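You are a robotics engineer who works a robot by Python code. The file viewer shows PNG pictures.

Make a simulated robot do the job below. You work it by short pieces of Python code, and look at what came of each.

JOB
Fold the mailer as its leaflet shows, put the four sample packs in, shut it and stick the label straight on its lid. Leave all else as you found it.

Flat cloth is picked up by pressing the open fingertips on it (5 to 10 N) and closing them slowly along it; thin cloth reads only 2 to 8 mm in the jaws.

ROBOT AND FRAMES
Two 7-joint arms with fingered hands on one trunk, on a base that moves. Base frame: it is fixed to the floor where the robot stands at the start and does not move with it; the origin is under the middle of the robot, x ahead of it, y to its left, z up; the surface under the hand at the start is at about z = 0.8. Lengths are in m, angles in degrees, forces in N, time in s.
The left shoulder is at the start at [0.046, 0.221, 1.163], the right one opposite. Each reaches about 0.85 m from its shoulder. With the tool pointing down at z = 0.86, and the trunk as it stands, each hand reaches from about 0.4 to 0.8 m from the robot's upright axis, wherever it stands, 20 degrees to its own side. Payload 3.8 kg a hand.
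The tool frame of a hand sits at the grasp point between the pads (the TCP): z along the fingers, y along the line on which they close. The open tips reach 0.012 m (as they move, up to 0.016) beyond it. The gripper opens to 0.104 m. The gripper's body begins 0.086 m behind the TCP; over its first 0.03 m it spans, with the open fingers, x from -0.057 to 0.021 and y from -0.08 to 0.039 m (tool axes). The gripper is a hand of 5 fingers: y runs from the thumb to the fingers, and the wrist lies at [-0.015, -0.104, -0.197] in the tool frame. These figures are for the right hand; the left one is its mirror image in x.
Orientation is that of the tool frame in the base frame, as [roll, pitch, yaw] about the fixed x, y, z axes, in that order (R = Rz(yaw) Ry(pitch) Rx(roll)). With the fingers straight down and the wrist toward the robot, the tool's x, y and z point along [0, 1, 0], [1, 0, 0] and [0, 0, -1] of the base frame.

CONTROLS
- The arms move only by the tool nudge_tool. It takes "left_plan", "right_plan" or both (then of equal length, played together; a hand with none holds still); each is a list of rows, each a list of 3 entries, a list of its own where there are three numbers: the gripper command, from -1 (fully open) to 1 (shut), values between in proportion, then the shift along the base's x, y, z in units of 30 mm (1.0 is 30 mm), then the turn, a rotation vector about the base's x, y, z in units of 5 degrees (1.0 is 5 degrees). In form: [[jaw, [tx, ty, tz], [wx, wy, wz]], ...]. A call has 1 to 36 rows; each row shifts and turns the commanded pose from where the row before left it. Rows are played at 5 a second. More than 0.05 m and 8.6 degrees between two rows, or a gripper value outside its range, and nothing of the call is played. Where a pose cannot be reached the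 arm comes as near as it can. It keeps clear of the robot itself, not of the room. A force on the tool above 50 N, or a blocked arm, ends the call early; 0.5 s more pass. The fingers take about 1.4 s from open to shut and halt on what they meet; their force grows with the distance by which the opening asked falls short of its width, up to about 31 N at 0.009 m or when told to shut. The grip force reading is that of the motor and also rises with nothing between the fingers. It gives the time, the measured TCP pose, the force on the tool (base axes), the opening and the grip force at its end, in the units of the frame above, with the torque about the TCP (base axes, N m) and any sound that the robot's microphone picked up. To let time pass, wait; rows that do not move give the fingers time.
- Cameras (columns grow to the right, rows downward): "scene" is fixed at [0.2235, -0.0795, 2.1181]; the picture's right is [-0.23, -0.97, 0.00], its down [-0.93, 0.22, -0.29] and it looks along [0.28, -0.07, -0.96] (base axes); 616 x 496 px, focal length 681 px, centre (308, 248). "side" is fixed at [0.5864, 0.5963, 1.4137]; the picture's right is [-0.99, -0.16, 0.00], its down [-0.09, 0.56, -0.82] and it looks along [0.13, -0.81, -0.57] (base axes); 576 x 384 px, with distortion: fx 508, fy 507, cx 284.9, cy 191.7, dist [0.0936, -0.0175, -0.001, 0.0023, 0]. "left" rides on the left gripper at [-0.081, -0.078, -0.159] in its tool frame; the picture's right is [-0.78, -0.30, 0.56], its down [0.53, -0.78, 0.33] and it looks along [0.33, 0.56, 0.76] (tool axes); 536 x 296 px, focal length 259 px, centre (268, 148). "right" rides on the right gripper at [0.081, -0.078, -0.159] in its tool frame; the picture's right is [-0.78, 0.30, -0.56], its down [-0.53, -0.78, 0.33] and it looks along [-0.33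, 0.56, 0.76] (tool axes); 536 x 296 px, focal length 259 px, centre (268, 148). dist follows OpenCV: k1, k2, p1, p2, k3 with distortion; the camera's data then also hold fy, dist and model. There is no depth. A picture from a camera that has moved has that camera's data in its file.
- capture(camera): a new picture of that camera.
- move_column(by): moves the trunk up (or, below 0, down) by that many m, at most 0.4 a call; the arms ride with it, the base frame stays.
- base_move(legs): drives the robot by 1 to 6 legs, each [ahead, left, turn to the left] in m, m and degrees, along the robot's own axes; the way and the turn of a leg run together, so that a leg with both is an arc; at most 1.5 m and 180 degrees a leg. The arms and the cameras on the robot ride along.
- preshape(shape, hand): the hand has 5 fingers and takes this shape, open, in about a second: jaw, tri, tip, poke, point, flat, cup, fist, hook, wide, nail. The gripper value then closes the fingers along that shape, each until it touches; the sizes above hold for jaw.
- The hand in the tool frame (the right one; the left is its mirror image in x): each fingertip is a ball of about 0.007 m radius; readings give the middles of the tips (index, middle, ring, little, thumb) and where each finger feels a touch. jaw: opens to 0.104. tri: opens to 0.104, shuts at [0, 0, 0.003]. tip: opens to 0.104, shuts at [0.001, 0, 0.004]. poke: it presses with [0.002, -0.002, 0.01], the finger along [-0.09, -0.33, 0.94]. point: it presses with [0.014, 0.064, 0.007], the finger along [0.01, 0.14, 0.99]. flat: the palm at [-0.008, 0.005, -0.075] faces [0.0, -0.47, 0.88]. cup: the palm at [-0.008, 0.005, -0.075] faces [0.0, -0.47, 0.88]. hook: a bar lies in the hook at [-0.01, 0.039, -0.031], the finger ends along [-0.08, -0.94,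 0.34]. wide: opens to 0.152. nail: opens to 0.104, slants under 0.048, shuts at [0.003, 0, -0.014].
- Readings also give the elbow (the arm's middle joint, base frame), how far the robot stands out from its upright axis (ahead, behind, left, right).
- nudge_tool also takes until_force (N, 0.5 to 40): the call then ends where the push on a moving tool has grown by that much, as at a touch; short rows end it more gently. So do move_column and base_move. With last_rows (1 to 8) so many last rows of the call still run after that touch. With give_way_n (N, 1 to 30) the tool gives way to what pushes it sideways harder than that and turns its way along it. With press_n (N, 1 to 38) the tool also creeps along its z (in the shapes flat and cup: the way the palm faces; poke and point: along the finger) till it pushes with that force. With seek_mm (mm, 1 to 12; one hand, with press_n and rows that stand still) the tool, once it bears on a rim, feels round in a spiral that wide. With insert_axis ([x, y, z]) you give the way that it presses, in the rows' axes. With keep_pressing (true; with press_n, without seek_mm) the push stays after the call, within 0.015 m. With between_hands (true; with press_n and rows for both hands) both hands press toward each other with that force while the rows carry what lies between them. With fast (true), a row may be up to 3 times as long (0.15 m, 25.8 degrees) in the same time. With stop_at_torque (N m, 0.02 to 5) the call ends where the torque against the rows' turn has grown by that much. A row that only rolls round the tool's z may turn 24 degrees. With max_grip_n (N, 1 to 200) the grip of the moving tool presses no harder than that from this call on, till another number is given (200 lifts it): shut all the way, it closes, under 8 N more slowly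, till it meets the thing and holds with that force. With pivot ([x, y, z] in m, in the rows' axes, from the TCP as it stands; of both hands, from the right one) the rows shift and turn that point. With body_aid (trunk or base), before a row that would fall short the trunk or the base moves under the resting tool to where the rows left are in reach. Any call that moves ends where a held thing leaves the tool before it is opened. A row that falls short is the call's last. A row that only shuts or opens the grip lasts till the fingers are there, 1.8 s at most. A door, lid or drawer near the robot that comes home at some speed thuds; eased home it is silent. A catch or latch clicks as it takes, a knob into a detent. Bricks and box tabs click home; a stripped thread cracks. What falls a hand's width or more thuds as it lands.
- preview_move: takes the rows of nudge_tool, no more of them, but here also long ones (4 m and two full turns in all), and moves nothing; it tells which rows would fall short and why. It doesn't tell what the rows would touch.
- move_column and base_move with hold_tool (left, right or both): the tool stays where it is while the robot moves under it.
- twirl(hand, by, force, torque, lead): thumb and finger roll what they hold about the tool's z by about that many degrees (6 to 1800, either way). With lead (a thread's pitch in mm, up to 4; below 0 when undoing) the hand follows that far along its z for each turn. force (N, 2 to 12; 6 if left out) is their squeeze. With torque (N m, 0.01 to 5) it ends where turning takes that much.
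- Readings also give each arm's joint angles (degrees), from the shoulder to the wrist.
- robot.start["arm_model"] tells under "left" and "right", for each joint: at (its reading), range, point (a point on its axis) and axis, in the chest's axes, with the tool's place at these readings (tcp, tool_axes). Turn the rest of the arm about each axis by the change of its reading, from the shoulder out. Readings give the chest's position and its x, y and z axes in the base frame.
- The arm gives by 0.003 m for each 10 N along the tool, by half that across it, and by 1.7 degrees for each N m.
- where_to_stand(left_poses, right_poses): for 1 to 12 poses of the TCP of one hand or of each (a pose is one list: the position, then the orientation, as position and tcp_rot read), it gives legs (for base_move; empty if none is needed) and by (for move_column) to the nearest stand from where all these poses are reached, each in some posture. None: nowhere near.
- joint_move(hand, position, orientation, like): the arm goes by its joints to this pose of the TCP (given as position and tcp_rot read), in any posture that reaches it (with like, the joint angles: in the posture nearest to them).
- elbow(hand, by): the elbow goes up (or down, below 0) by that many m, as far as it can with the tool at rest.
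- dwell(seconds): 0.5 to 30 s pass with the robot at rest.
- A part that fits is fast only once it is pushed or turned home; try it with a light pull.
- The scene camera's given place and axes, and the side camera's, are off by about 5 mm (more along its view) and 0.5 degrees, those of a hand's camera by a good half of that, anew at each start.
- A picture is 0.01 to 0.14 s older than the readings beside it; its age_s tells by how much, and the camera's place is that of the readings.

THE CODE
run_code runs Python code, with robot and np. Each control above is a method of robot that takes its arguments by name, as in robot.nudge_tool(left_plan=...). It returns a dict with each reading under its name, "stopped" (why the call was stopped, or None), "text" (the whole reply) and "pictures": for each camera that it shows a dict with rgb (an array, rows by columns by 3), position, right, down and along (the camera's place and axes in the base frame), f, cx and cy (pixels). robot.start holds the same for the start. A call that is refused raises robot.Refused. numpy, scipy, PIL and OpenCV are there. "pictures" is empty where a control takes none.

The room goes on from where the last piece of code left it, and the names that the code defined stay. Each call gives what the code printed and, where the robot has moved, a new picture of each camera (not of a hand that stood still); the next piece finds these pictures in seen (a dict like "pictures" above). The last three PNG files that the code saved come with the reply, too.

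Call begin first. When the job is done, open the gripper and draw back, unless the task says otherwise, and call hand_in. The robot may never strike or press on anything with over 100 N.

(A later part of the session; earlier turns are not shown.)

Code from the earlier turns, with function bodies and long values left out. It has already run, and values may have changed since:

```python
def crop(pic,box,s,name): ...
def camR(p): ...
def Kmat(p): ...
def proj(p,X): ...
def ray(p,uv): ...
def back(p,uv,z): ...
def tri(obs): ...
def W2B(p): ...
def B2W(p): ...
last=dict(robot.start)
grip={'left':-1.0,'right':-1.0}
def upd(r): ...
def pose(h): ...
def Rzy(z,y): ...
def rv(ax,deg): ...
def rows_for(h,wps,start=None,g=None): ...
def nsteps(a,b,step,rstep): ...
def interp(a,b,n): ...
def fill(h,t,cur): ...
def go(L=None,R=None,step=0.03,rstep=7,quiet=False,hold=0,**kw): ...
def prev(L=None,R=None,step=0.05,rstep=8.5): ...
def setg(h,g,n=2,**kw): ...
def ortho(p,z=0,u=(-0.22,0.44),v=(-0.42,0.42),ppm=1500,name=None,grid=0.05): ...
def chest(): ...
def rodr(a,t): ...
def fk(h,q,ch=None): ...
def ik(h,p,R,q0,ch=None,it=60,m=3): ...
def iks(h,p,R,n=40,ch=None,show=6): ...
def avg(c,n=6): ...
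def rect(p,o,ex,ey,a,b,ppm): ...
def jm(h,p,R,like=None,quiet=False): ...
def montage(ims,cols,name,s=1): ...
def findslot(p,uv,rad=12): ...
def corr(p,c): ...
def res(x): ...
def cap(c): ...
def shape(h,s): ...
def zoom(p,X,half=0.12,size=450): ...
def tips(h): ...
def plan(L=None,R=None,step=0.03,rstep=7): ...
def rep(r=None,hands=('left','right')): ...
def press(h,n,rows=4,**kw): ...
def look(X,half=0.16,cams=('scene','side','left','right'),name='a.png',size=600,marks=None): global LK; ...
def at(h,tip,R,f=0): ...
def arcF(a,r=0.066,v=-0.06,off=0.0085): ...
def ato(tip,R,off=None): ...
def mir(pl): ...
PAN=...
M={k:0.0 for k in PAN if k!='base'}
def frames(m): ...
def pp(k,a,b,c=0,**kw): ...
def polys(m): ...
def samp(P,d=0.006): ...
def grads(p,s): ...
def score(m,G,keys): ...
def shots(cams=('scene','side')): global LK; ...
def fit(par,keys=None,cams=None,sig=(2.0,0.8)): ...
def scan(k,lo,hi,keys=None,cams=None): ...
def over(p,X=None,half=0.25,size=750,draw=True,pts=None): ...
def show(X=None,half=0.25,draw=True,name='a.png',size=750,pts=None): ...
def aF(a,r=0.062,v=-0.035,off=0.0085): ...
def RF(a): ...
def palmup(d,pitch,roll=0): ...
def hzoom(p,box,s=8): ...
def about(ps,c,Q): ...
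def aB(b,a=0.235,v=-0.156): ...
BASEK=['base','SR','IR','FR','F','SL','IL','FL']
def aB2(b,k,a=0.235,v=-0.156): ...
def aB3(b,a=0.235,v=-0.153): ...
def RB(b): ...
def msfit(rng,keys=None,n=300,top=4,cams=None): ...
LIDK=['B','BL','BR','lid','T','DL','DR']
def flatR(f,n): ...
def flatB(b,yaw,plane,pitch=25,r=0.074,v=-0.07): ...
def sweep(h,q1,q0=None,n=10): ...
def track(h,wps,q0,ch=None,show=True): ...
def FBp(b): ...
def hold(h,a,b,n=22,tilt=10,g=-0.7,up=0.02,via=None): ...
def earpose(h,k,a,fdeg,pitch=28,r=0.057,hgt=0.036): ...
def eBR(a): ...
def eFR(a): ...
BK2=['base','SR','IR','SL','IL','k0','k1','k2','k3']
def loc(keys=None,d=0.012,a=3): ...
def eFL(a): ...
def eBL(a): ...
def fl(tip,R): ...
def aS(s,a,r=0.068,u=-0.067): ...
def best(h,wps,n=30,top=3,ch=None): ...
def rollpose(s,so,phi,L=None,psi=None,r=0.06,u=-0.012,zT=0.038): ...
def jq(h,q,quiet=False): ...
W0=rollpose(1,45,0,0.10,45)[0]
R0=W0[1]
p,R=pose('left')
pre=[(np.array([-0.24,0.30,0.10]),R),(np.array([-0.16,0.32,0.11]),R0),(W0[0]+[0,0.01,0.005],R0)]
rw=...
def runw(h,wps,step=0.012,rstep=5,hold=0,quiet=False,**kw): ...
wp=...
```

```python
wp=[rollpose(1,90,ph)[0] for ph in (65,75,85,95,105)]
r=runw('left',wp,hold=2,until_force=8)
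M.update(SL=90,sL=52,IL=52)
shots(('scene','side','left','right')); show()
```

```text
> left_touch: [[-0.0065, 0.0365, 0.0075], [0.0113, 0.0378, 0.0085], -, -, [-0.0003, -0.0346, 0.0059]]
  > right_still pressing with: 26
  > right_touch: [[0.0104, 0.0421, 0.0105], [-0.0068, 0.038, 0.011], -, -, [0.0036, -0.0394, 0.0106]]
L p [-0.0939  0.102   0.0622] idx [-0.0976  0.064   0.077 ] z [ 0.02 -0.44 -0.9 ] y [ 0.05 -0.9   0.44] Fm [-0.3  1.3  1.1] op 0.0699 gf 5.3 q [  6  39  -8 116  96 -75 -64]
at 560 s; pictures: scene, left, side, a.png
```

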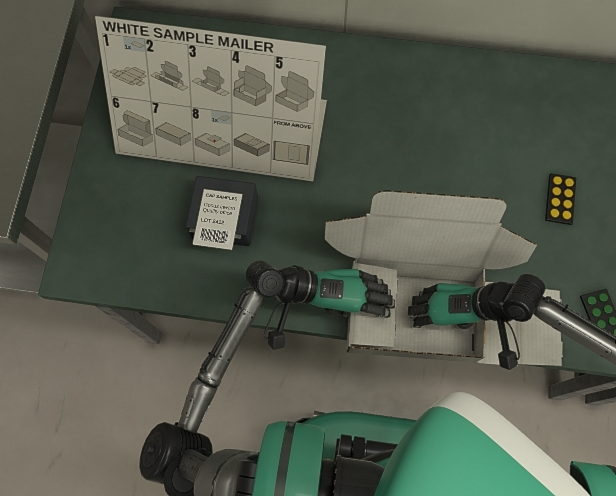

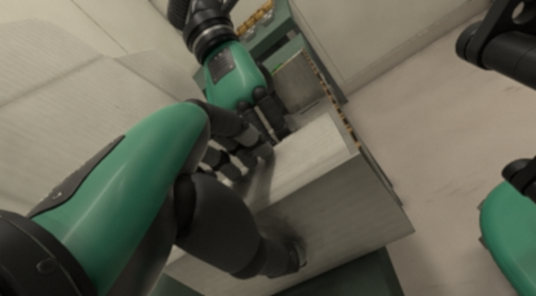

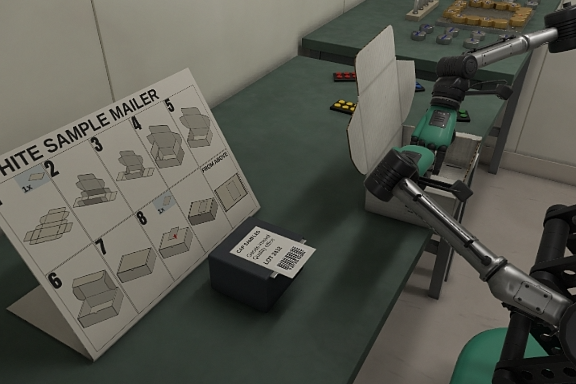

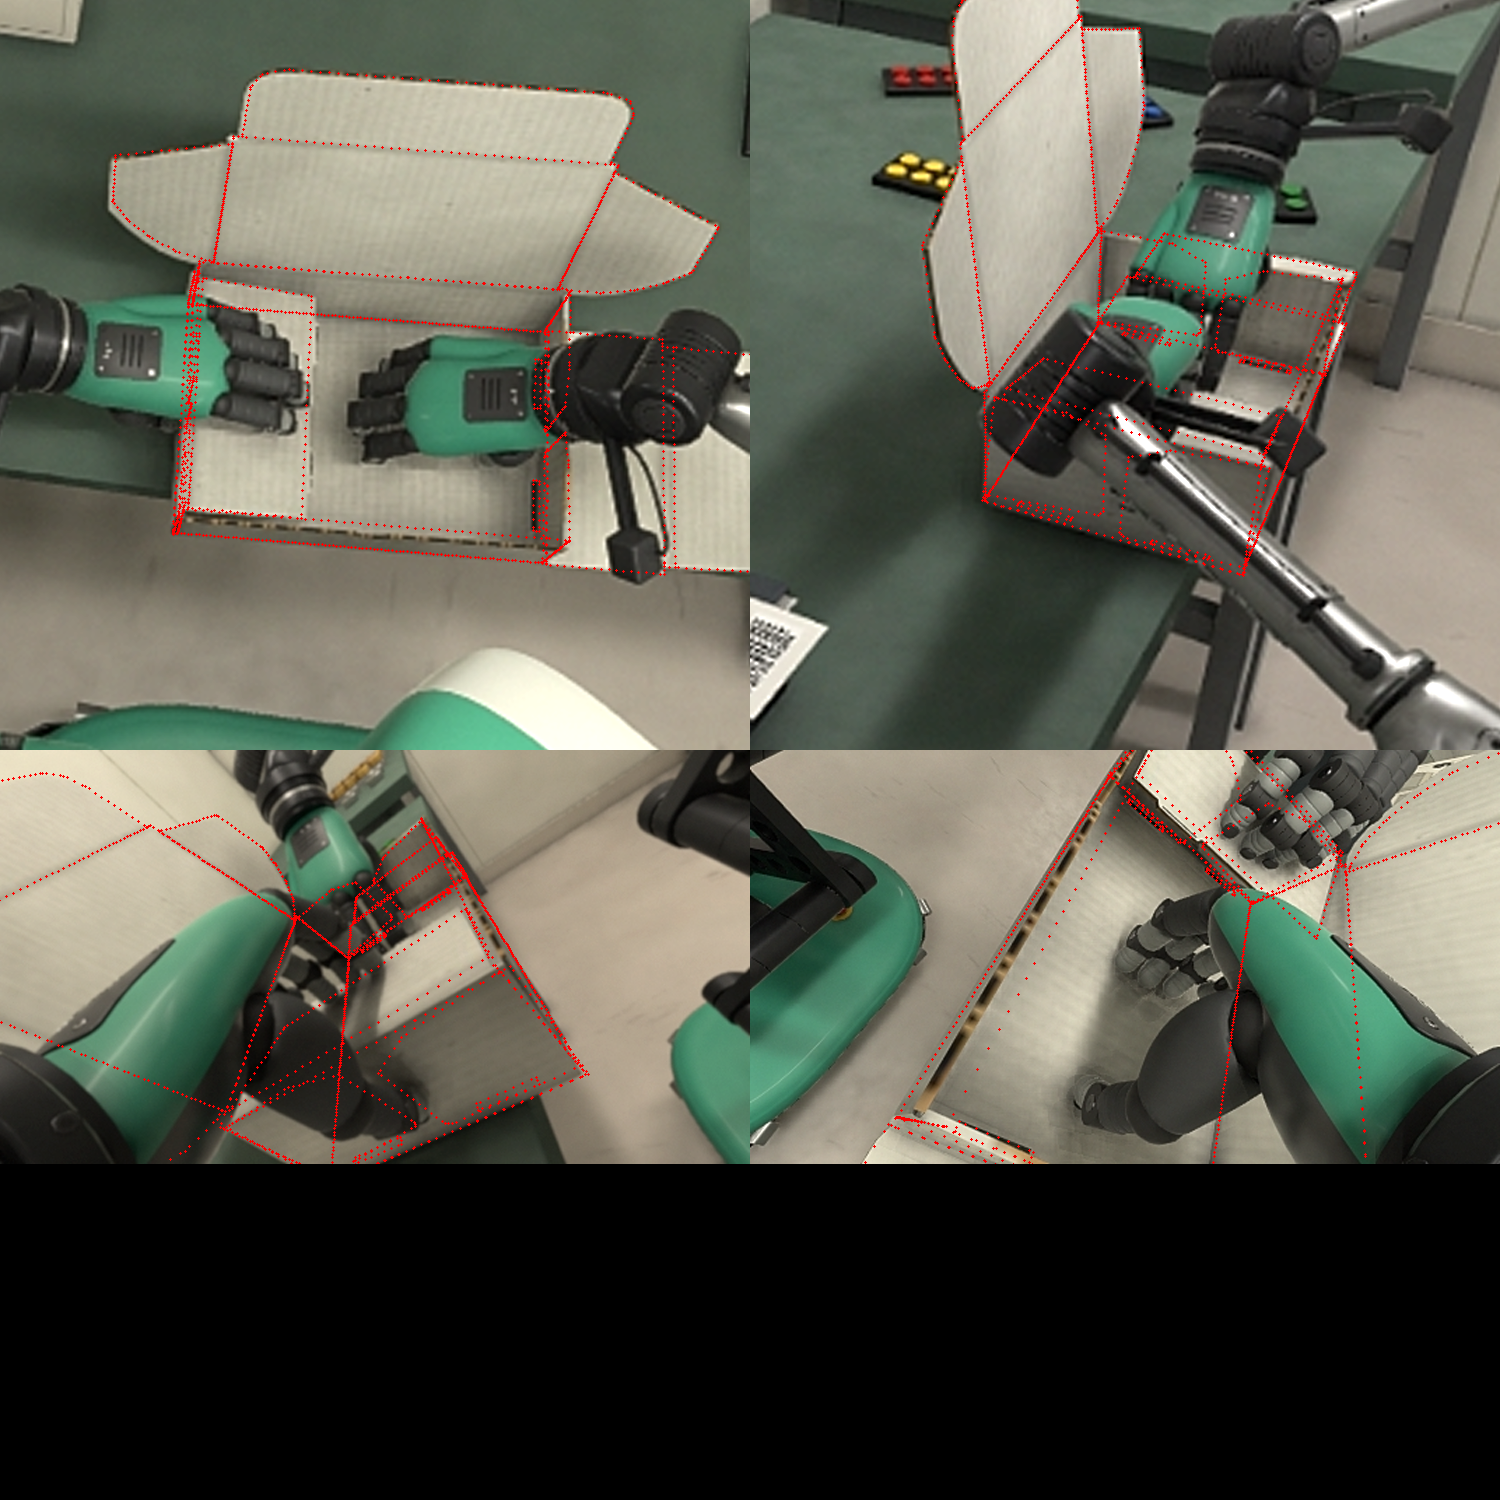

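```python
def endpose(s,L,z=0.040,u=-0.012,psi=0):
    Z=rv([0,0,1],M['yaw']); a=np.radians(psi); R=Z@Rzy([0,-s*np.sin(a),-np.cos(a)],[0,-s*np.cos(a),np.sin(a)])
    T=pp('base',u,s*(0.1245+0.0085),0); T[2]=z
    return (T+R@np.array([0,L/2,-0.0035]),R,float(np.clip(1-2*(L-0.015)/0.104,-1,1)))
wp=[rollpose(1,90,ph)[0] for ph in (115,125,135,140)]+[endpose(1,0.052,0.038)]
for w in wp: print(np.round(w[0],4),round(w[2],2))
r=runw('left',wp,hold=3,until_force=8)
M.update(SL=90,sL=75,IL=75)
shots(('scene','side','left','right')); show()
```

```text
[-0.0939  0.1031  0.0573] -0.2
[-0.094   0.1045  0.0523] -0.08
[-0.0941  0.1067  0.0476] 0.05
[-0.0942  0.1081  0.0454] 0.12
[-0.0944  0.1118  0.0415] 0.29
  > left_touch: [[-0.0064, 0.0183, 0.0066], -, -, -, [0.0008, -0.0185, 0.0017]]
  > right_still pressing with: 26
  > right_touch: [[0.0094, 0.0422, 0.011], [-0.0069, 0.0376, 0.0115], -, -, [0.0041, -0.0393, 0.0108]]
L p [-0.0945  0.1126  0.0431] idx [-0.0988  0.09    0.0394] z [-0.01 -0.   -1.  ] y [ 0.05 -1.    0.  ] Fm [ 0.1 -0.9  1.2] op 0.035 gf 5.5 q [ 20  43 -23 121  75 -83 -45]
at 563 s; pictures: scene, left, side, a.png
```

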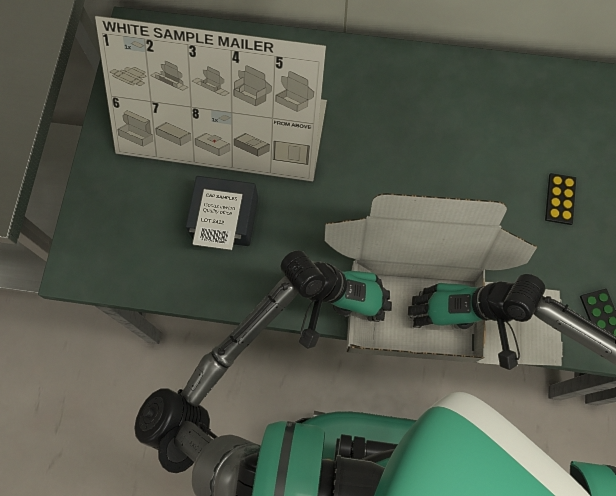

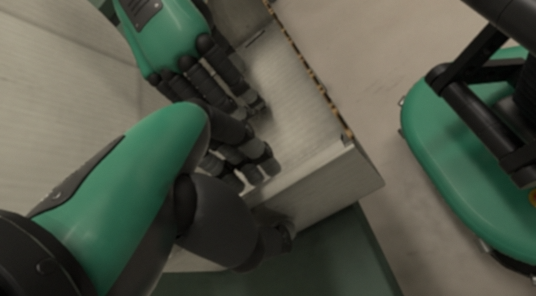

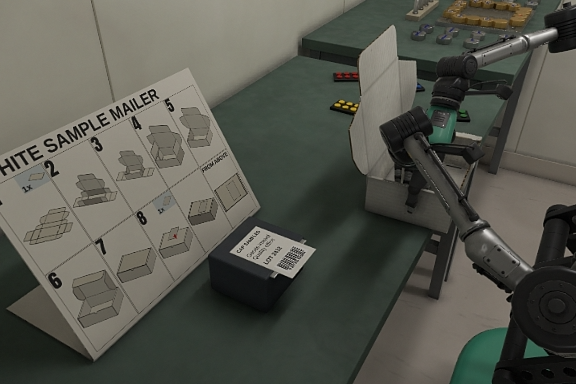

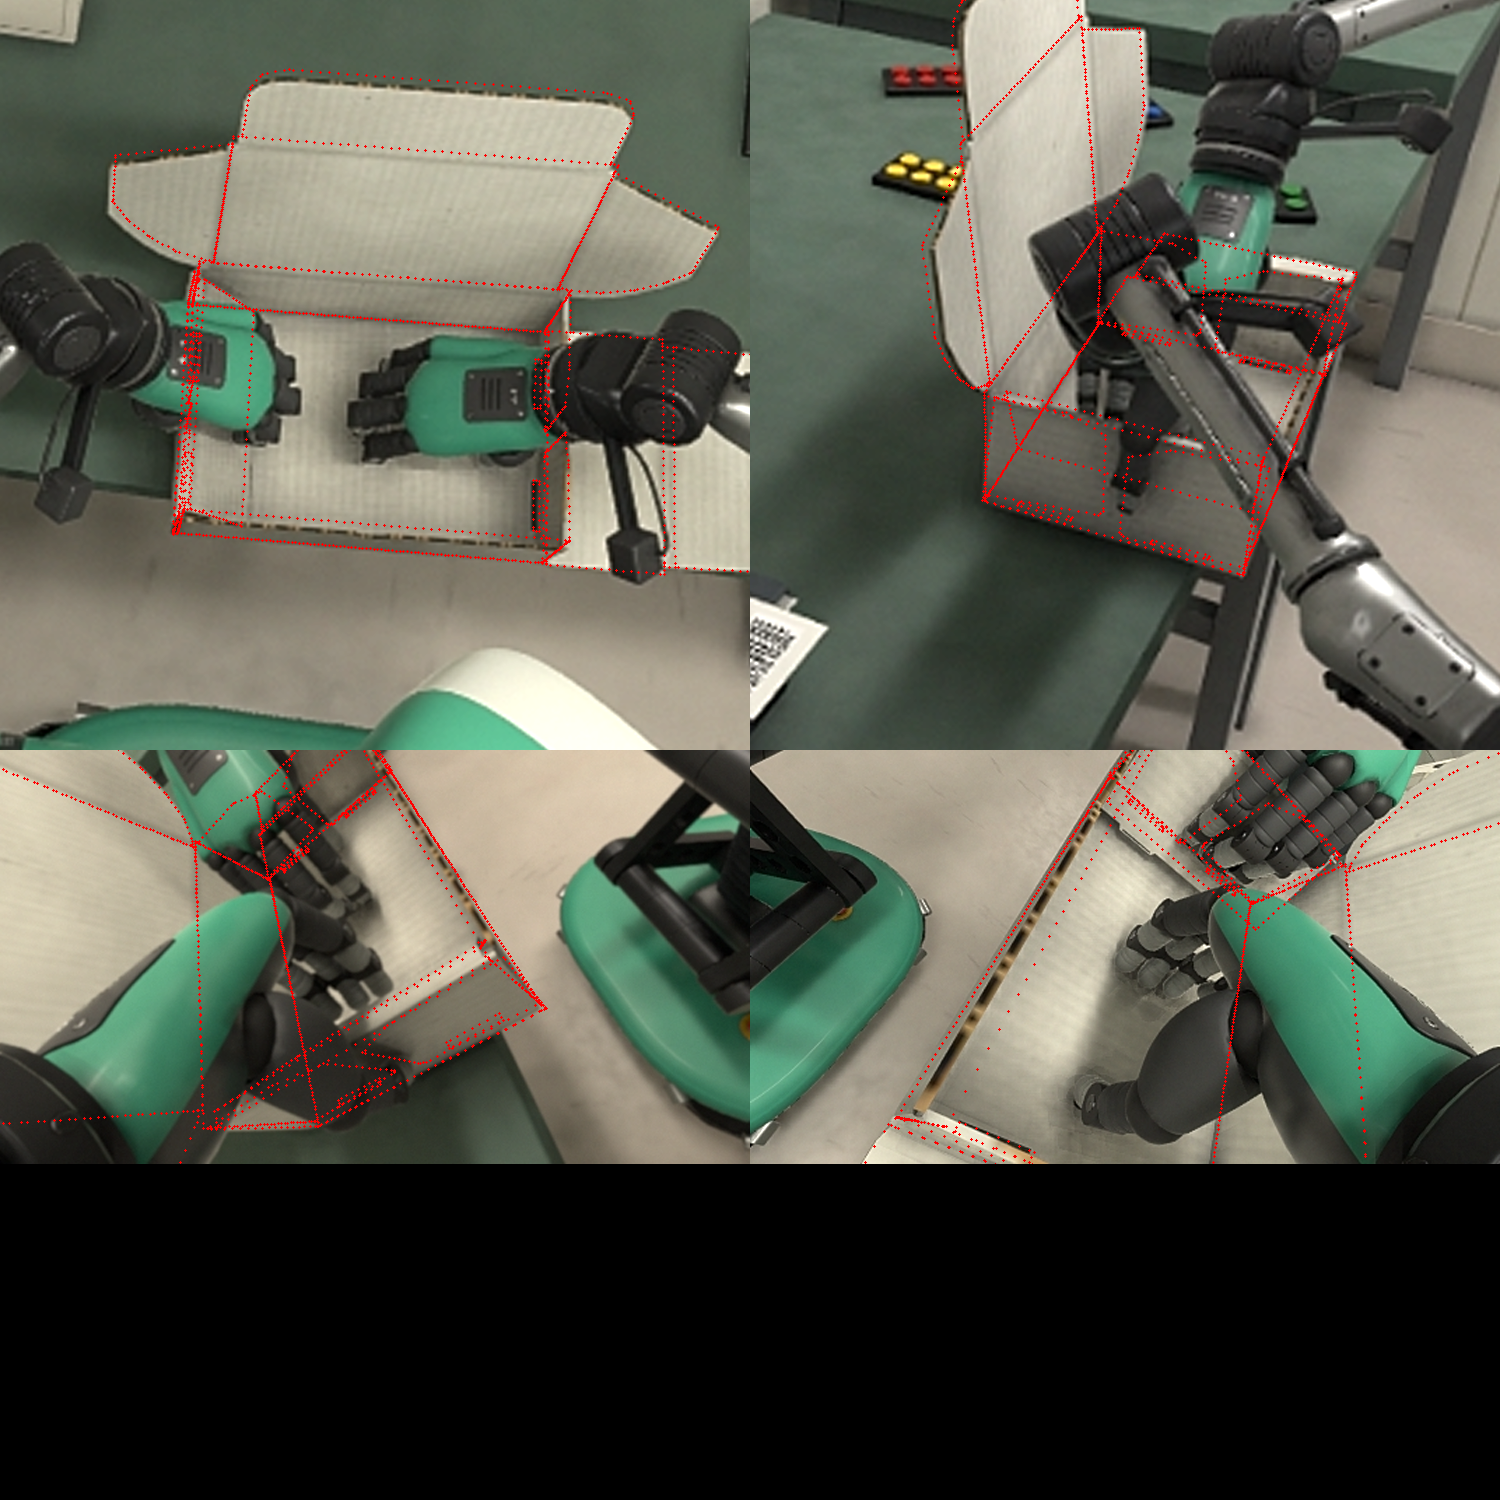

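```python
wp=[endpose(1,0.044,0.034),endpose(1,0.036,0.030),endpose(1,0.030,0.028),endpose(1,0.026,0.028)]
r=runw('left',wp,step=0.003,hold=4,until_force=10)
print(r['text'])
M.update(SL=90,sL=88,IL=88)
shots(('scene','side','left','right')); show()
```

```text
STOPPED: stopped in row 6 (left hand): the force on the tool changed by as much as was asked; the commanded pose now lies on the row's line, as far along as the tool got
  > left_touch: [[-0.0056, 0.0133, 0.0041], [0.0116, 0.013, 0.0038], [0.0282, 0.0121, 0.0012], -, [0.0, -0.0114, 0.0005]]
  > right_still pressing with: 26
  > right_touch: [[0.0095, 0.0414, 0.0109], [-0.0068, 0.038, 0.0115], -, -, [0.0039, -0.0382, 0.0112]]
L p [-0.0945  0.121   0.0364] idx [-0.0992  0.1037  0.0337] z [-0.01 -0.   -1.  ] y [ 0.05 -1.   -0.  ] F [-1.3  3.7  2.4] op 0.0236 gf 27.5 q [ 19  44 -22 121  75 -82 -46]
clock: 564.8
left_position: [0.4634, -0.2159, 0.8364]
left_tcp_rot: [-180.0, 0.3, -18.3]
left_contact_force: [0.1, 3.9, 2.4]
left_torque: [0.0, 0.04, -0.1]
left_opening: 0.0236
left_gripper_force: 27.5
left_shape: jaw
left_fingertips: [[-0.0055, 0.017, 0.0027], [0.0114, 0.017, 0.0015], [0.028, 0.0176, 0.0006], [0.0423, 0.0186, -0.0125], [0.0, -0.0146, 0.0009]]
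left_touch: [[-0.0056, 0.0133, 0.0041], [0.0116, 0.013, 0.0038], [0.0282, 0.0121, 0.0012], -, [0.0, -0.0114, 0.0005]]
left_joint angles: [19.3, 44.1, -22.4, 120.6, 75.4, -82.5, -46.5]
left_elbow: [0.329, 0.1378, 0.9521]
right_position: [0.4108, -0.3725, 0.814]
right_tcp_rot: [-179.9, 0.6, 161.6]
right_contact_force: [0.8, 1.7, 26.1]
right_still pressing with: 26
right_torque: [-0.18, 0.18, -0.02]
right_opening: 0.059
right_gripper_force: 0.7
right_shape: jaw
right_fingertips: [[0.0066, 0.0391, 0.0031], [-0.0112, 0.038, 0.0028], [-0.0276, 0.0399, 0.0003], [-0.0433, 0.0426, -0.0137], [0.0, -0.0359, 0.0031]]
right_touch: [[0.0095, 0.0414, 0.0109], [-0.0068, 0.038, 0.0115], -, -, [0.0039, -0.0382, 0.0112]]
right_joint angles: [61.2, 47.5, -75.6, 113.5, 83.4, -55.8, -35.9]
right_elbow: [0.1336, -0.6797, 1.0383]
left joints allow a turn about the tool's z of: [160.0, -140.0]
trunk travel left (down, up): [-0.238, 0.218]
robot x, y, heading: [0.0705, -0.2062, -21.3]
stands out: [0.446, 0.39, 0.496, 0.485]
chest position: [0.074, -0.2087, 1.1663]
chest axes: [[0.9263, -0.3558, -0.124], [0.3585, 0.9335, -0.0009], [0.1161, -0.0436, 0.9923]]
stopped in row 6 (left hand): the force on the tool changed by as much as was asked; the commanded pose now lies on the row's line, as far along as the tool got
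at 565 s; pictures: scene, left, side, a.png
```

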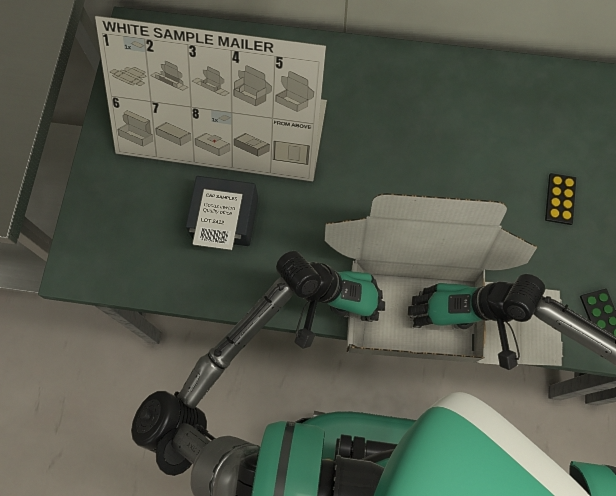

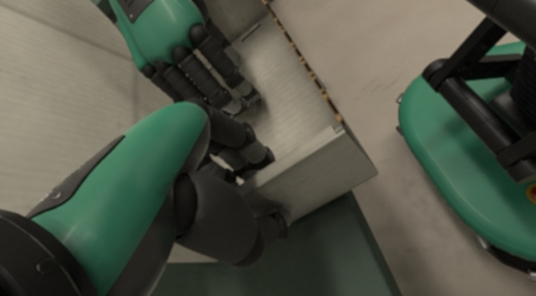

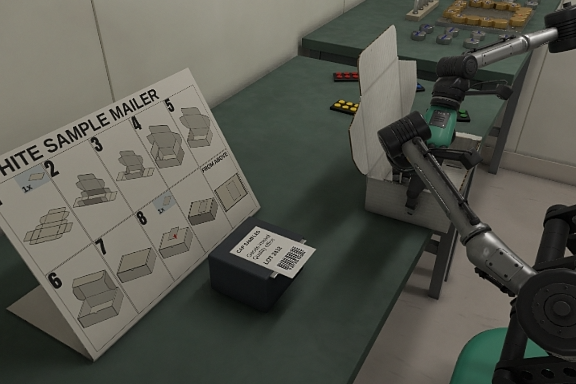

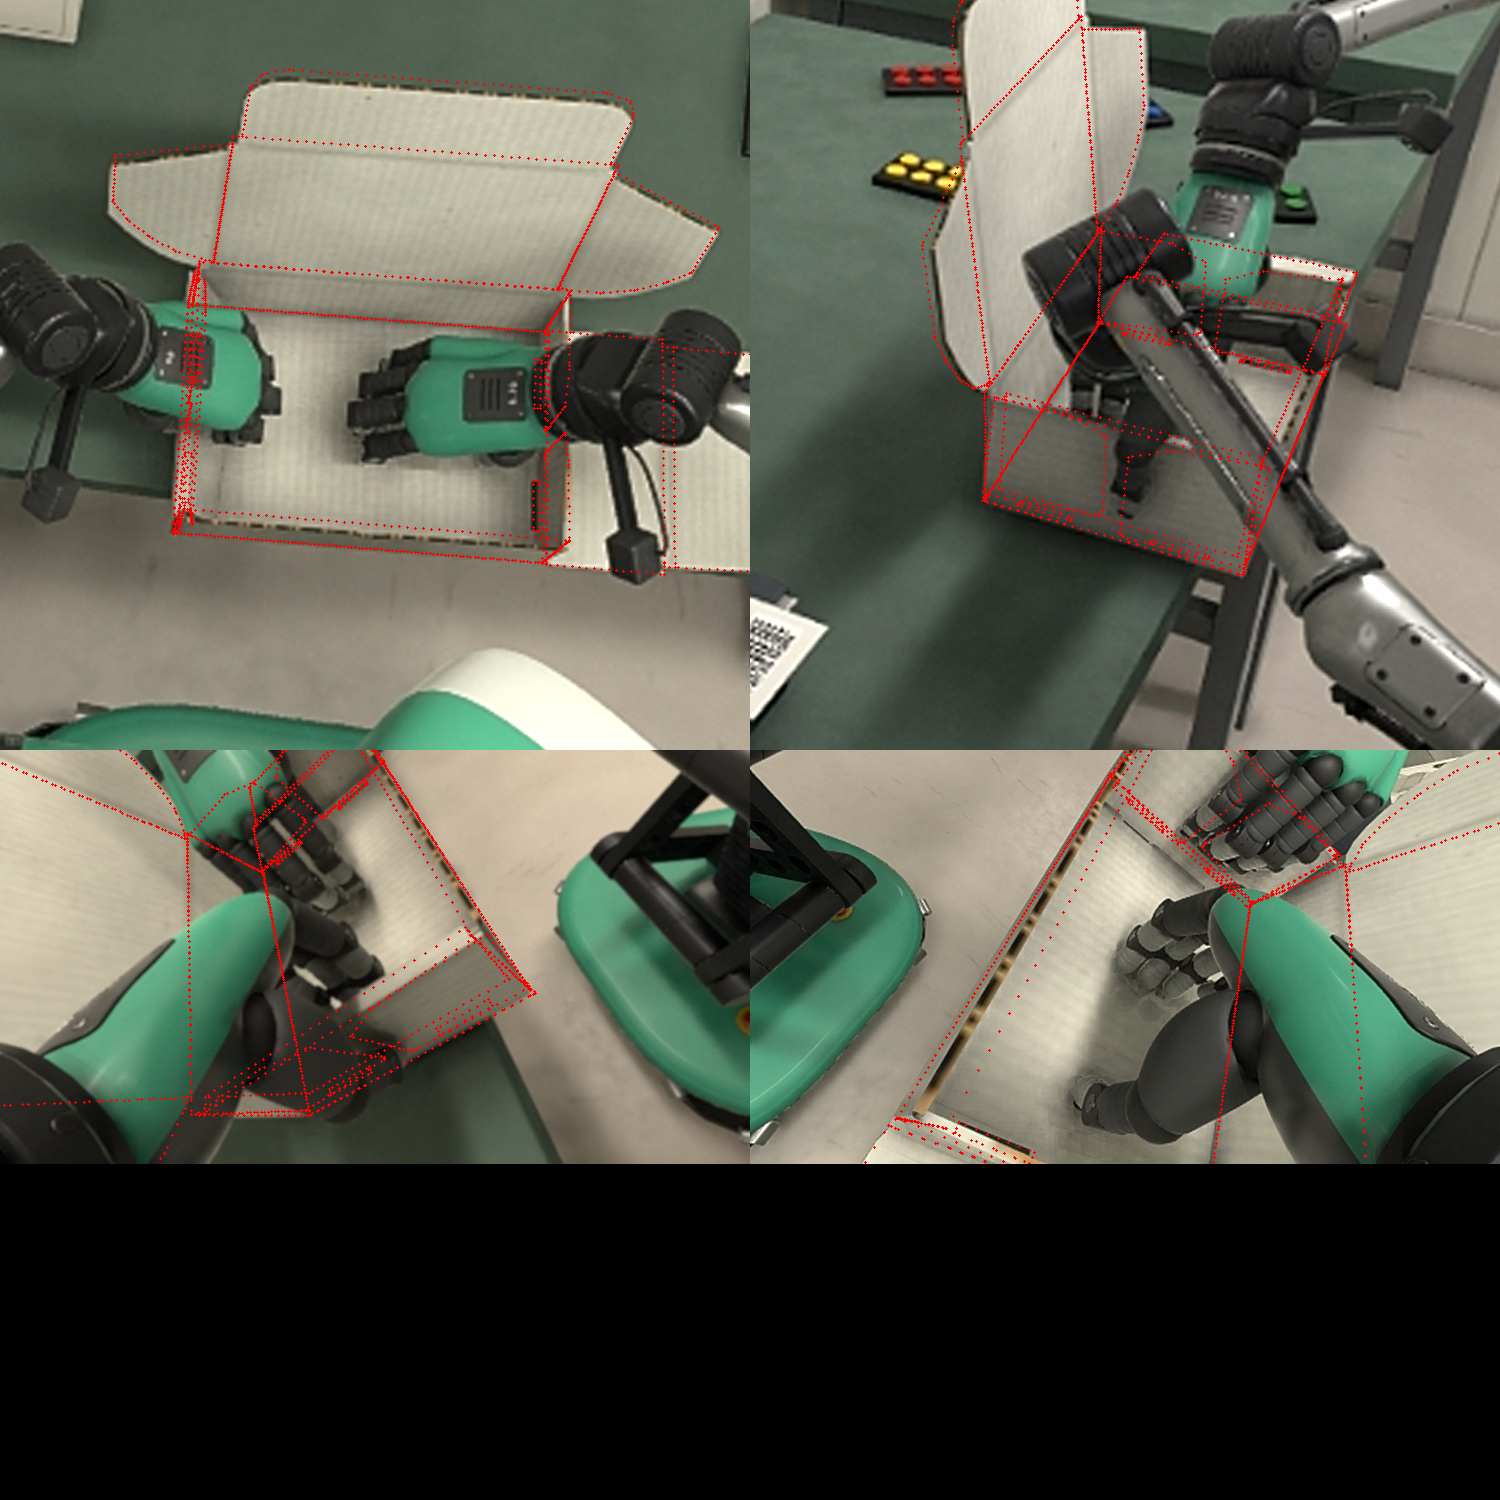

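```python
from PIL import Image
a=Image.fromarray(LK['right']['rgb']).crop((220,0,420,140)).resize((1400,980),Image.BICUBIC); a.save('z1.png')
a=Image.fromarray(LK['left']['rgb']).crop((220,90,400,230)).resize((1260,980),Image.BICUBIC); a.save('z2.png')
```

```text
at 565 s; pictures: z1.png, z2.png
```

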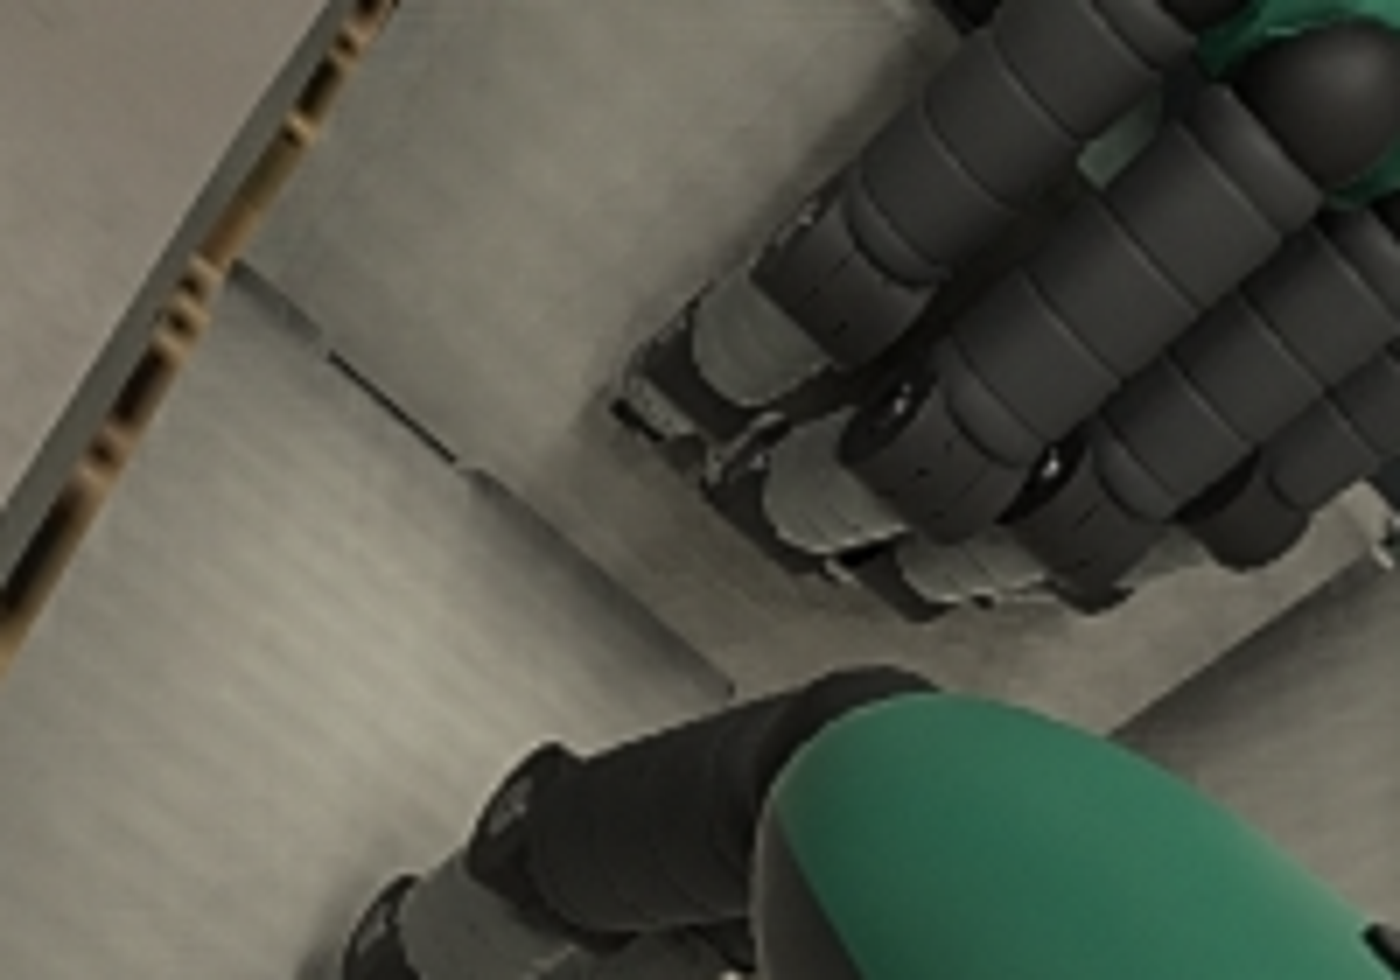

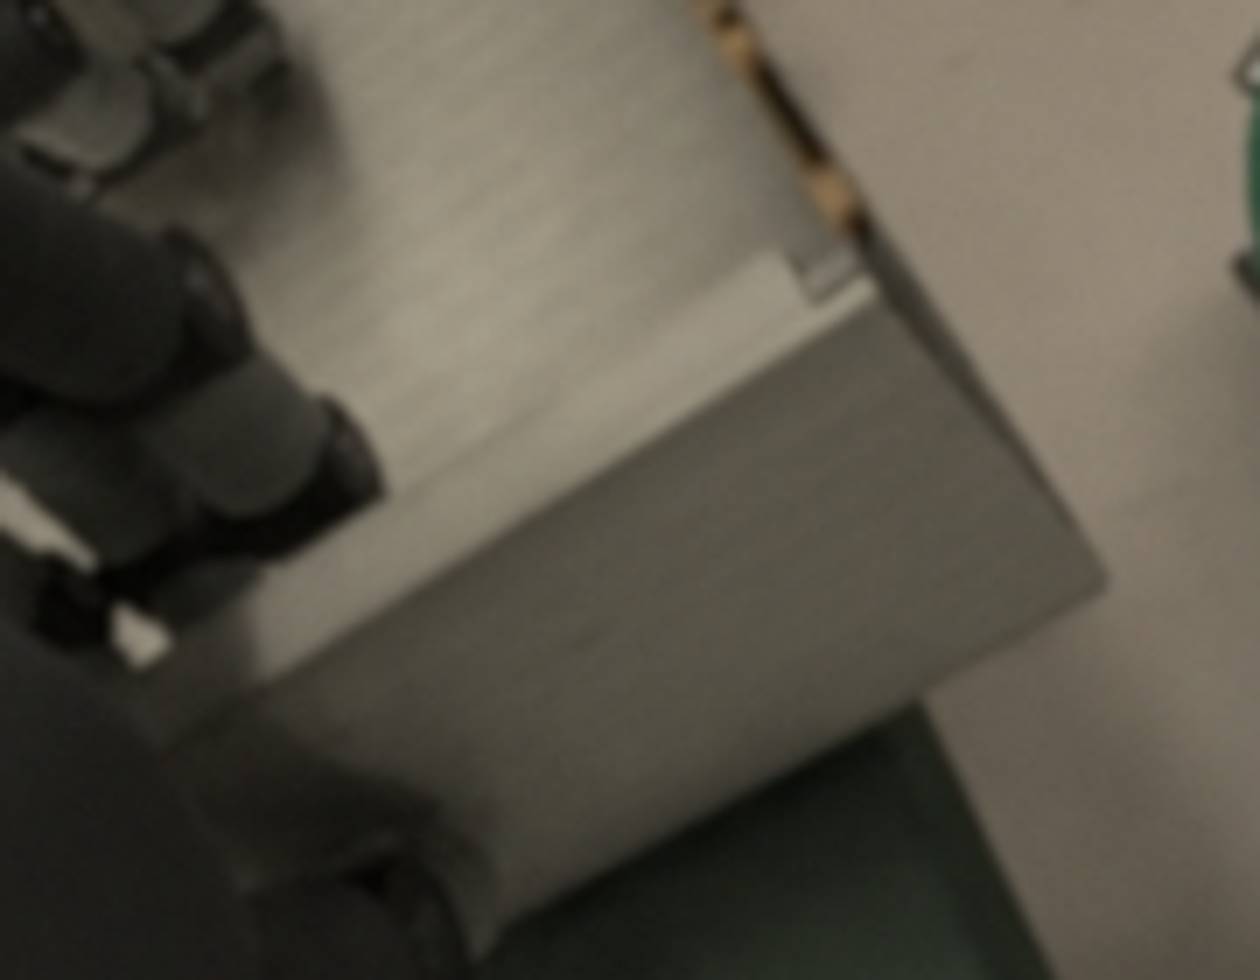

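```python
def tobase(X):
    R,t=frames(M)['base']; return (np.array(X)-t)@R
for px in [(330,355),(455,462),(475,470),(735,690),(238,262),(322,335)]:
    uv=(220+px[0]/7,px[1]/7)
    X=back(LK['right'],uv,0.003); print(px,np.round(X,4),np.round(tobase(X),4))
for k in ('SL','sL','IL','FL','BL','k0','k1','k2','k3'): print(k,PAN[k])
```

```text
(330, 355) [[0.9129 0.7306 0.003 ]] [[1.0272 0.6704 0.    ]]
(455, 462) [[1.0452 0.6873 0.003 ]] [[1.157  0.6201 0.    ]]
(475, 470) [[1.067  0.6903 0.003 ]] [[1.179  0.6218 0.    ]]
(735, 690) [[1.3752 0.5932 0.003 ]] [[1.4815 0.5082 0.    ]]
(238, 262) [[0.8195 0.7761 0.003 ]] [[0.9365 0.7209 0.    ]]
(322, 335) [[0.904  0.7476 0.003 ]] [[1.0193 0.6878 0.    ]]
SL ('base', (0, 0.1245), (1, 0, 0), [(0.08, 0.1245), (0.08, 0.2025), (-0.081, 0.2025), (-0.081, 0.1245)])
sL ('SL', (0, 0.2025), (1, 0, 0), [(0.075, 0.2025), (0.075, 0.2095), (-0.076, 0.2095), (-0.076, 0.2025)])
IL ('sL', (0, 0.2095), (1, 0, 0), [(0.075, 0.2095), (0.0735, 0.285), (-0.074, 0.285), (-0.076, 0.2095)])
FL ('F', (0, 0.1215), (1, 0, 0), [(-0.083, 0.1215), (-0.083, 0.193), (-0.08600000000000001, 0.1955), (-0.14100000000000001, 0.1955), (-0.1525, 0.172), (-0.156, 0.1215)])
BL ('B', (0, 0.1215), (1, 0, 0), [(0.082, 0.1215), (0.082, 0.193), (0.085, 0.1955), (0.14, 0.1955), (0.1515, 0.172), (0.155, 0.1215)])
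k0 ('base', (0, 0), (1, 0, 0), [(0.025, 0.1155), (0.059, 0.1155), (0.059, 0.1195), (0.025, 0.1195)])
k1 ('base', (0, 0), (1, 0, 0), [(0.025, -0.1155), (0.059, -0.1155), (0.059, -0.1195), (0.025, -0.1195)])
k2 ('base', (0, 0), (1, 0, 0), [(-0.025, 0.1155), (-0.059, 0.1155), (-0.059, 0.1195), (-0.025, 0.1195)])
k3 ('base', (0, 0), (1, 0, 0), [(-0.025, -0.1155), (-0.059, -0.1155), (-0.059, -0.1195), (-0.025, -0.1195)])
at 565 s; pictures: none, as the robot has not moved
```

```python
def bw(c,uv,z): return B2W(back(c,np.atleast_2d(np.array(uv,float)),W2B(np.array([0,0,z]))[2]))[0] if True else None
for px in [(330,355),(455,462),(475,470),(735,690),(238,262),(322,335)]:
    uv=(220+px[0]/7,px[1]/7)
    X=bw(LK['right'],uv,0.003); print(px,np.round(X,4),np.round(tobase(X),4))
print([np.round(tobase(t),4) for t in tips('left')])
```

```text
(330, 355) [-0.1374  0.0975  0.003 ] [-0.0557  0.0951  0.    ]
(455, 462) [-0.1135  0.0988  0.003 ] [-0.0318  0.0951  0.    ]
(475, 470) [-0.1102  0.1006  0.003 ] [-0.0284  0.0967  0.    ]
(735, 690) [-0.0549  0.1042  0.003 ] [0.027  0.0973 0.    ]
(238, 262) [-0.1551  0.099   0.003 ] [-0.0734  0.0975  0.    ]
(322, 335) [-0.1398  0.0997  0.003 ] [-0.0581  0.0974  0.    ]
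[array([-0.0172,  0.0992,  0.0307]), array([-0.0003,  0.0991,  0.0318]), array([0.0163, 0.0985, 0.0327]), array([0.0306, 0.0974, 0.0457]), array([-0.0116,  0.1308,  0.0325])]
at 565 s; pictures: none, as the robot has not moved
```

```python
p,R=pose('left'); grip['left']=1.0
rows=rows_for('left',[(p+[0,0.001*i,0],R,1.0) for i in range(1,3)])+[[1.0,[0,0,0],[0,0,0]]]*6
r=upd(robot.nudge_tool(left_plan=rows)); rep(r,('left',))
shots(('left','right'))
Image.fromarray(LK['right']['rgb']).crop((220,0,420,140)).resize((1000,700),Image.BICUBIC).save('z1.png')
```

```text
> left_touch: [[-0.0068, 0.0088, 0.0029], [0.0106, 0.0091, 0.0025], [0.0267, 0.009, 0.0005], -, [0.0006, -0.0076, 0.0014]]
  > right_still pressing with: 26
  > right_touch: [[0.0099, 0.0415, 0.0114], [-0.007, 0.0374, 0.0109], -, -, [0.0042, -0.0403, 0.0116]]
L p [-0.0934  0.1223  0.0361] idx [-0.1002  0.108   0.0344] z [-0.  0. -1.] y [ 0.05 -1.   -0.  ] Fm [-1.2  5.9  1.6] op 0.0206 gf 30.5 q [ 19  44 -22 121  76 -82 -47]
at 567 s; pictures: scene, left, side, z1.png
```

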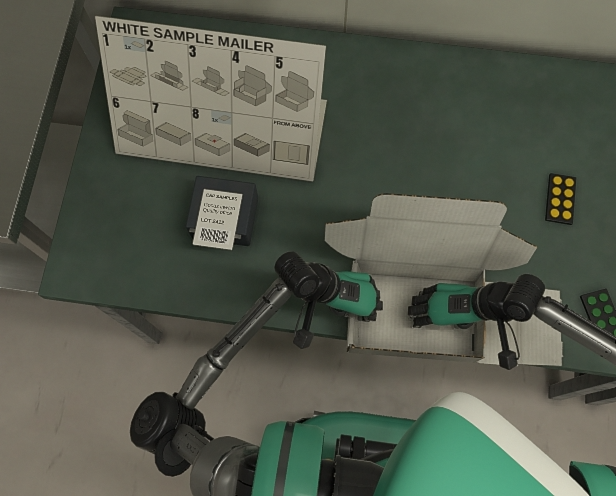

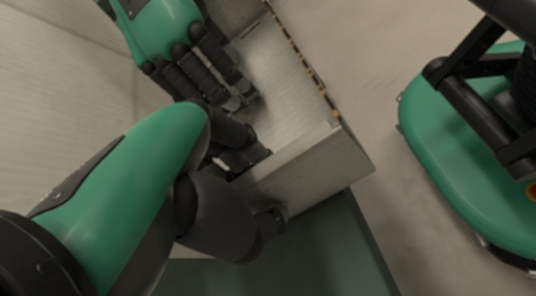

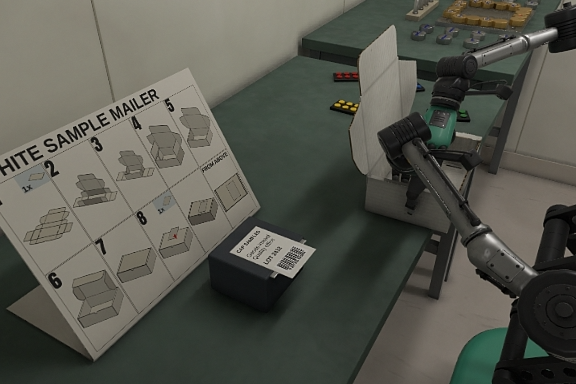

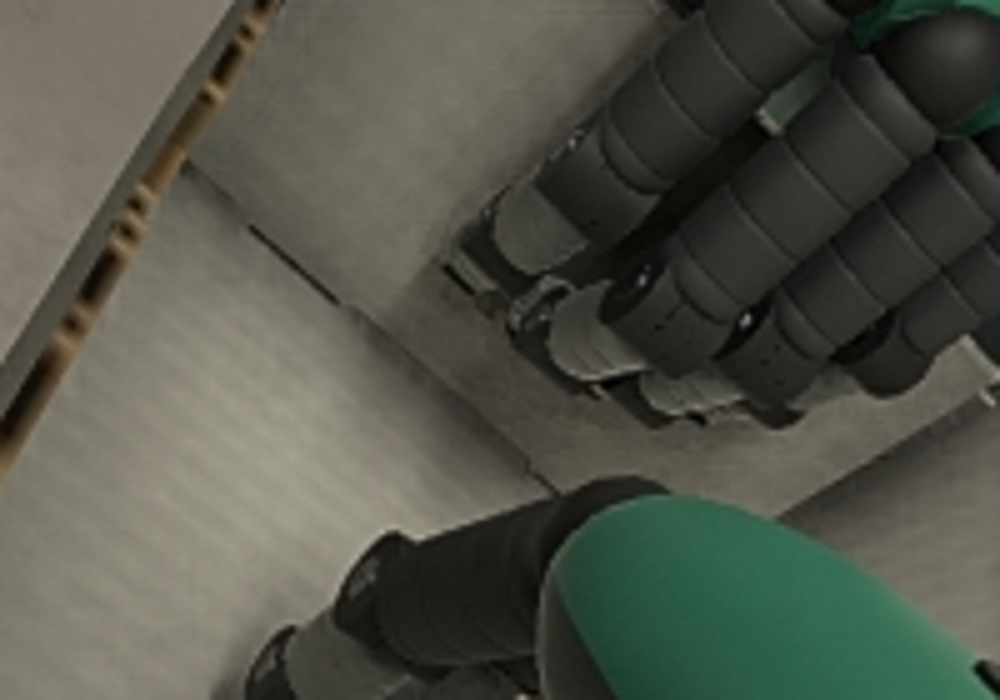

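```python
p,R=pose('left'); Zb=rv([0,0,1],M['yaw']); ax=Zb[:,0]
print((rv(ax,-10)@R)[:,1])
rows=rows_for('left',[(p,rv(ax,-2.5*i)@R,1.0) for i in range(1,7)])+[[1.0,[0,0,0],[0,0,0]]]*3
r=upd(robot.nudge_tool(left_plan=rows)); rep(r,('left',)); print(r['left_torque'])
shots(('left','right'))
Image.fromarray(LK['right']['rgb']).crop((220,0,420,140)).resize((1000,700),Image.BICUBIC).save('z1.png')
```

```text
[ 0.0533 -0.9837  0.1719]
  > left_touch: [[-0.0049, 0.0061, 0.0004], [0.011, 0.0057, 0.001], [0.027, 0.0054, -0.0024], [0.0432, 0.0089, -0.013], [0.0011, -0.0042, 0.0014]]
  > right_still pressing with: 26
  > right_touch: [[0.0097, 0.04, 0.0111], [-0.0071, 0.0372, 0.011], -, -, [0.0039, -0.0414, 0.0108]]
L p [-0.0946  0.1237  0.0367] idx [-0.0987  0.1133  0.0365] z [ 0.01 -0.25 -0.97] y [ 0.05 -0.97  0.25] Fm [-1.6  7.1  1.6] op 0.0116 gf 31.1 q [ 10  44 -13 117  89 -76 -60]
[0.2, 0.01, -0.13]
at 569 s; pictures: scene, left, side, z1.png
```

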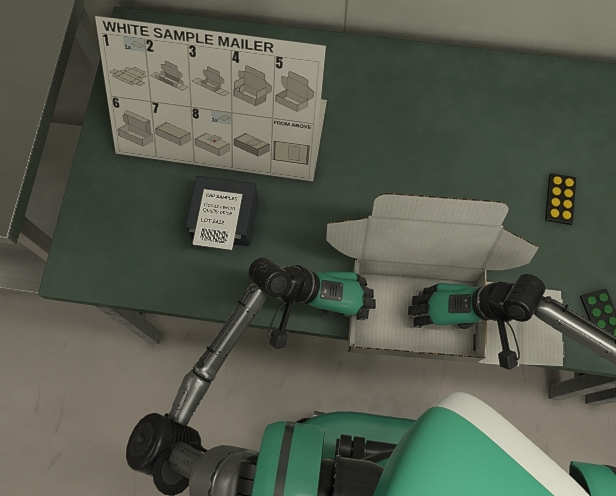

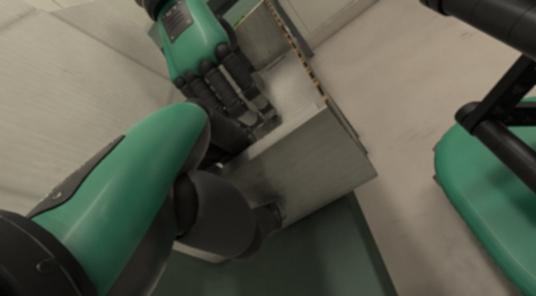

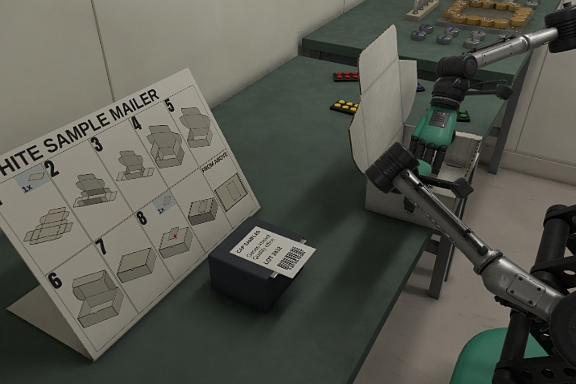

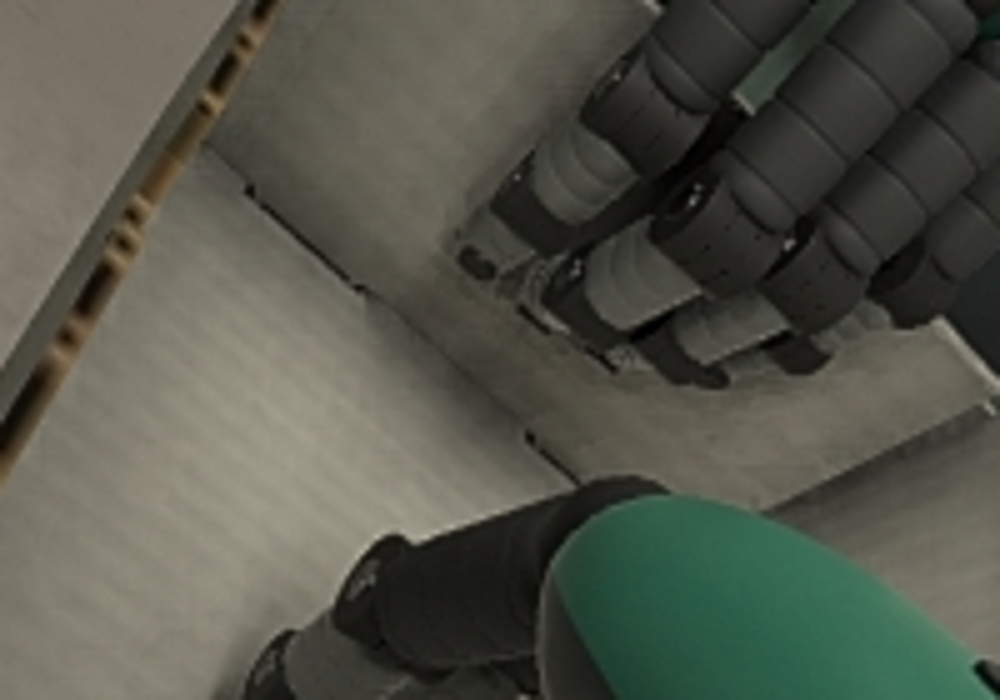

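```python
print(r['text'][-600:])
shots(('scene','side','left','right'))
M.update(SL=90,sL=90,IL=90,B=85.5)
print(BK2,LIDK,BASEK)
fit(['u','v','yaw','B'],['SR','IR','lid','T','DL','DR','F'],['scene','side'],0.004) if False else None
```

```text
, 0.0003], [-0.0433, 0.0426, -0.0137], [0.0011, -0.0366, 0.0027]]
right_touch: [[0.0097, 0.04, 0.0111], [-0.0071, 0.0372, 0.011], -, -, [0.0039, -0.0414, 0.0108]]
right_joint angles: [61.1, 47.5, -75.5, 113.5, 83.5, -55.8, -36.0]
right_elbow: [0.1336, -0.6797, 1.0383]
left joints allow a turn about the tool's z of: [150.0, -150.0]
trunk travel left (down, up): [-0.238, 0.218]
robot x, y, heading: [0.0706, -0.2062, -21.3]
stands out: [0.447, 0.39, 0.499, 0.486]
chest position: [0.0754, -0.209, 1.1659]
chest axes: [[0.9263, -0.3558, -0.1242], [0.3585, 0.9335, -0.0011], [0.1163, -0.0435, 0.9923]]
['base', 'SR', 'IR', 'SL', 'IL', 'k0', 'k1', 'k2', 'k3'] ['B', 'BL', 'BR', 'lid', 'T', 'DL', 'DR'] ['base', 'SR', 'IR', 'FR', 'F', 'SL', 'IL', 'FL']
at 569 s; pictures: none, as the robot has not moved
```

```python
msfit(dict(u=(M['u']-0.005,M['u']+0.005),v=(M['v']-0.008,M['v']+0.005),yaw=(M['yaw']-2,M['yaw']+2),B=(83,88)),['SR','IR','lid','T','DL','DR','F','SL','k3'],n=200,cams=['scene','side','right'])
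for px in [(250,190),(362,290),(530,437),(205,148)]:
    uv=(220+px[0]/5,px[1]/5)
    X=bw(LK['right'],uv,0.003); print(px,np.round(X,4),np.round(tobase(X),4))
print([np.round(tobase(t),4) for t in tips('left')])
show()
```

```text
[(np.float64(389.5), {'u': -0.078, 'v': 0.0043, 'yaw': 3.4, 'B': 85.0}), (np.float64(389.5), {'u': -0.078, 'v': 0.0043, 'yaw': 3.4, 'B': 85.0}), (np.float64(389.5), {'u': -0.078, 'v': 0.0043, 'yaw': 3.4, 'B': 85.0})]
(250, 190) [-0.1414  0.1162  0.003 ] [-0.0567  0.1155  0.    ]
(362, 290) [-0.1099  0.1176  0.003 ] [-0.0251  0.1149  0.    ]
(530, 437) [-0.0579  0.1206  0.003 ] [0.0269 0.1149 0.    ]
(205, 148) [-0.1536  0.1162  0.003 ] [-0.0689  0.1162  0.    ]
[array([-0.0142,  0.11  ,  0.0335]), array([0.0014, 0.1096, 0.0346]), array([0.0177, 0.1102, 0.0376]), array([0.0335, 0.1103, 0.0493]), array([-0.008 ,  0.1283,  0.0307])]
at 569 s; pictures: a.png
```

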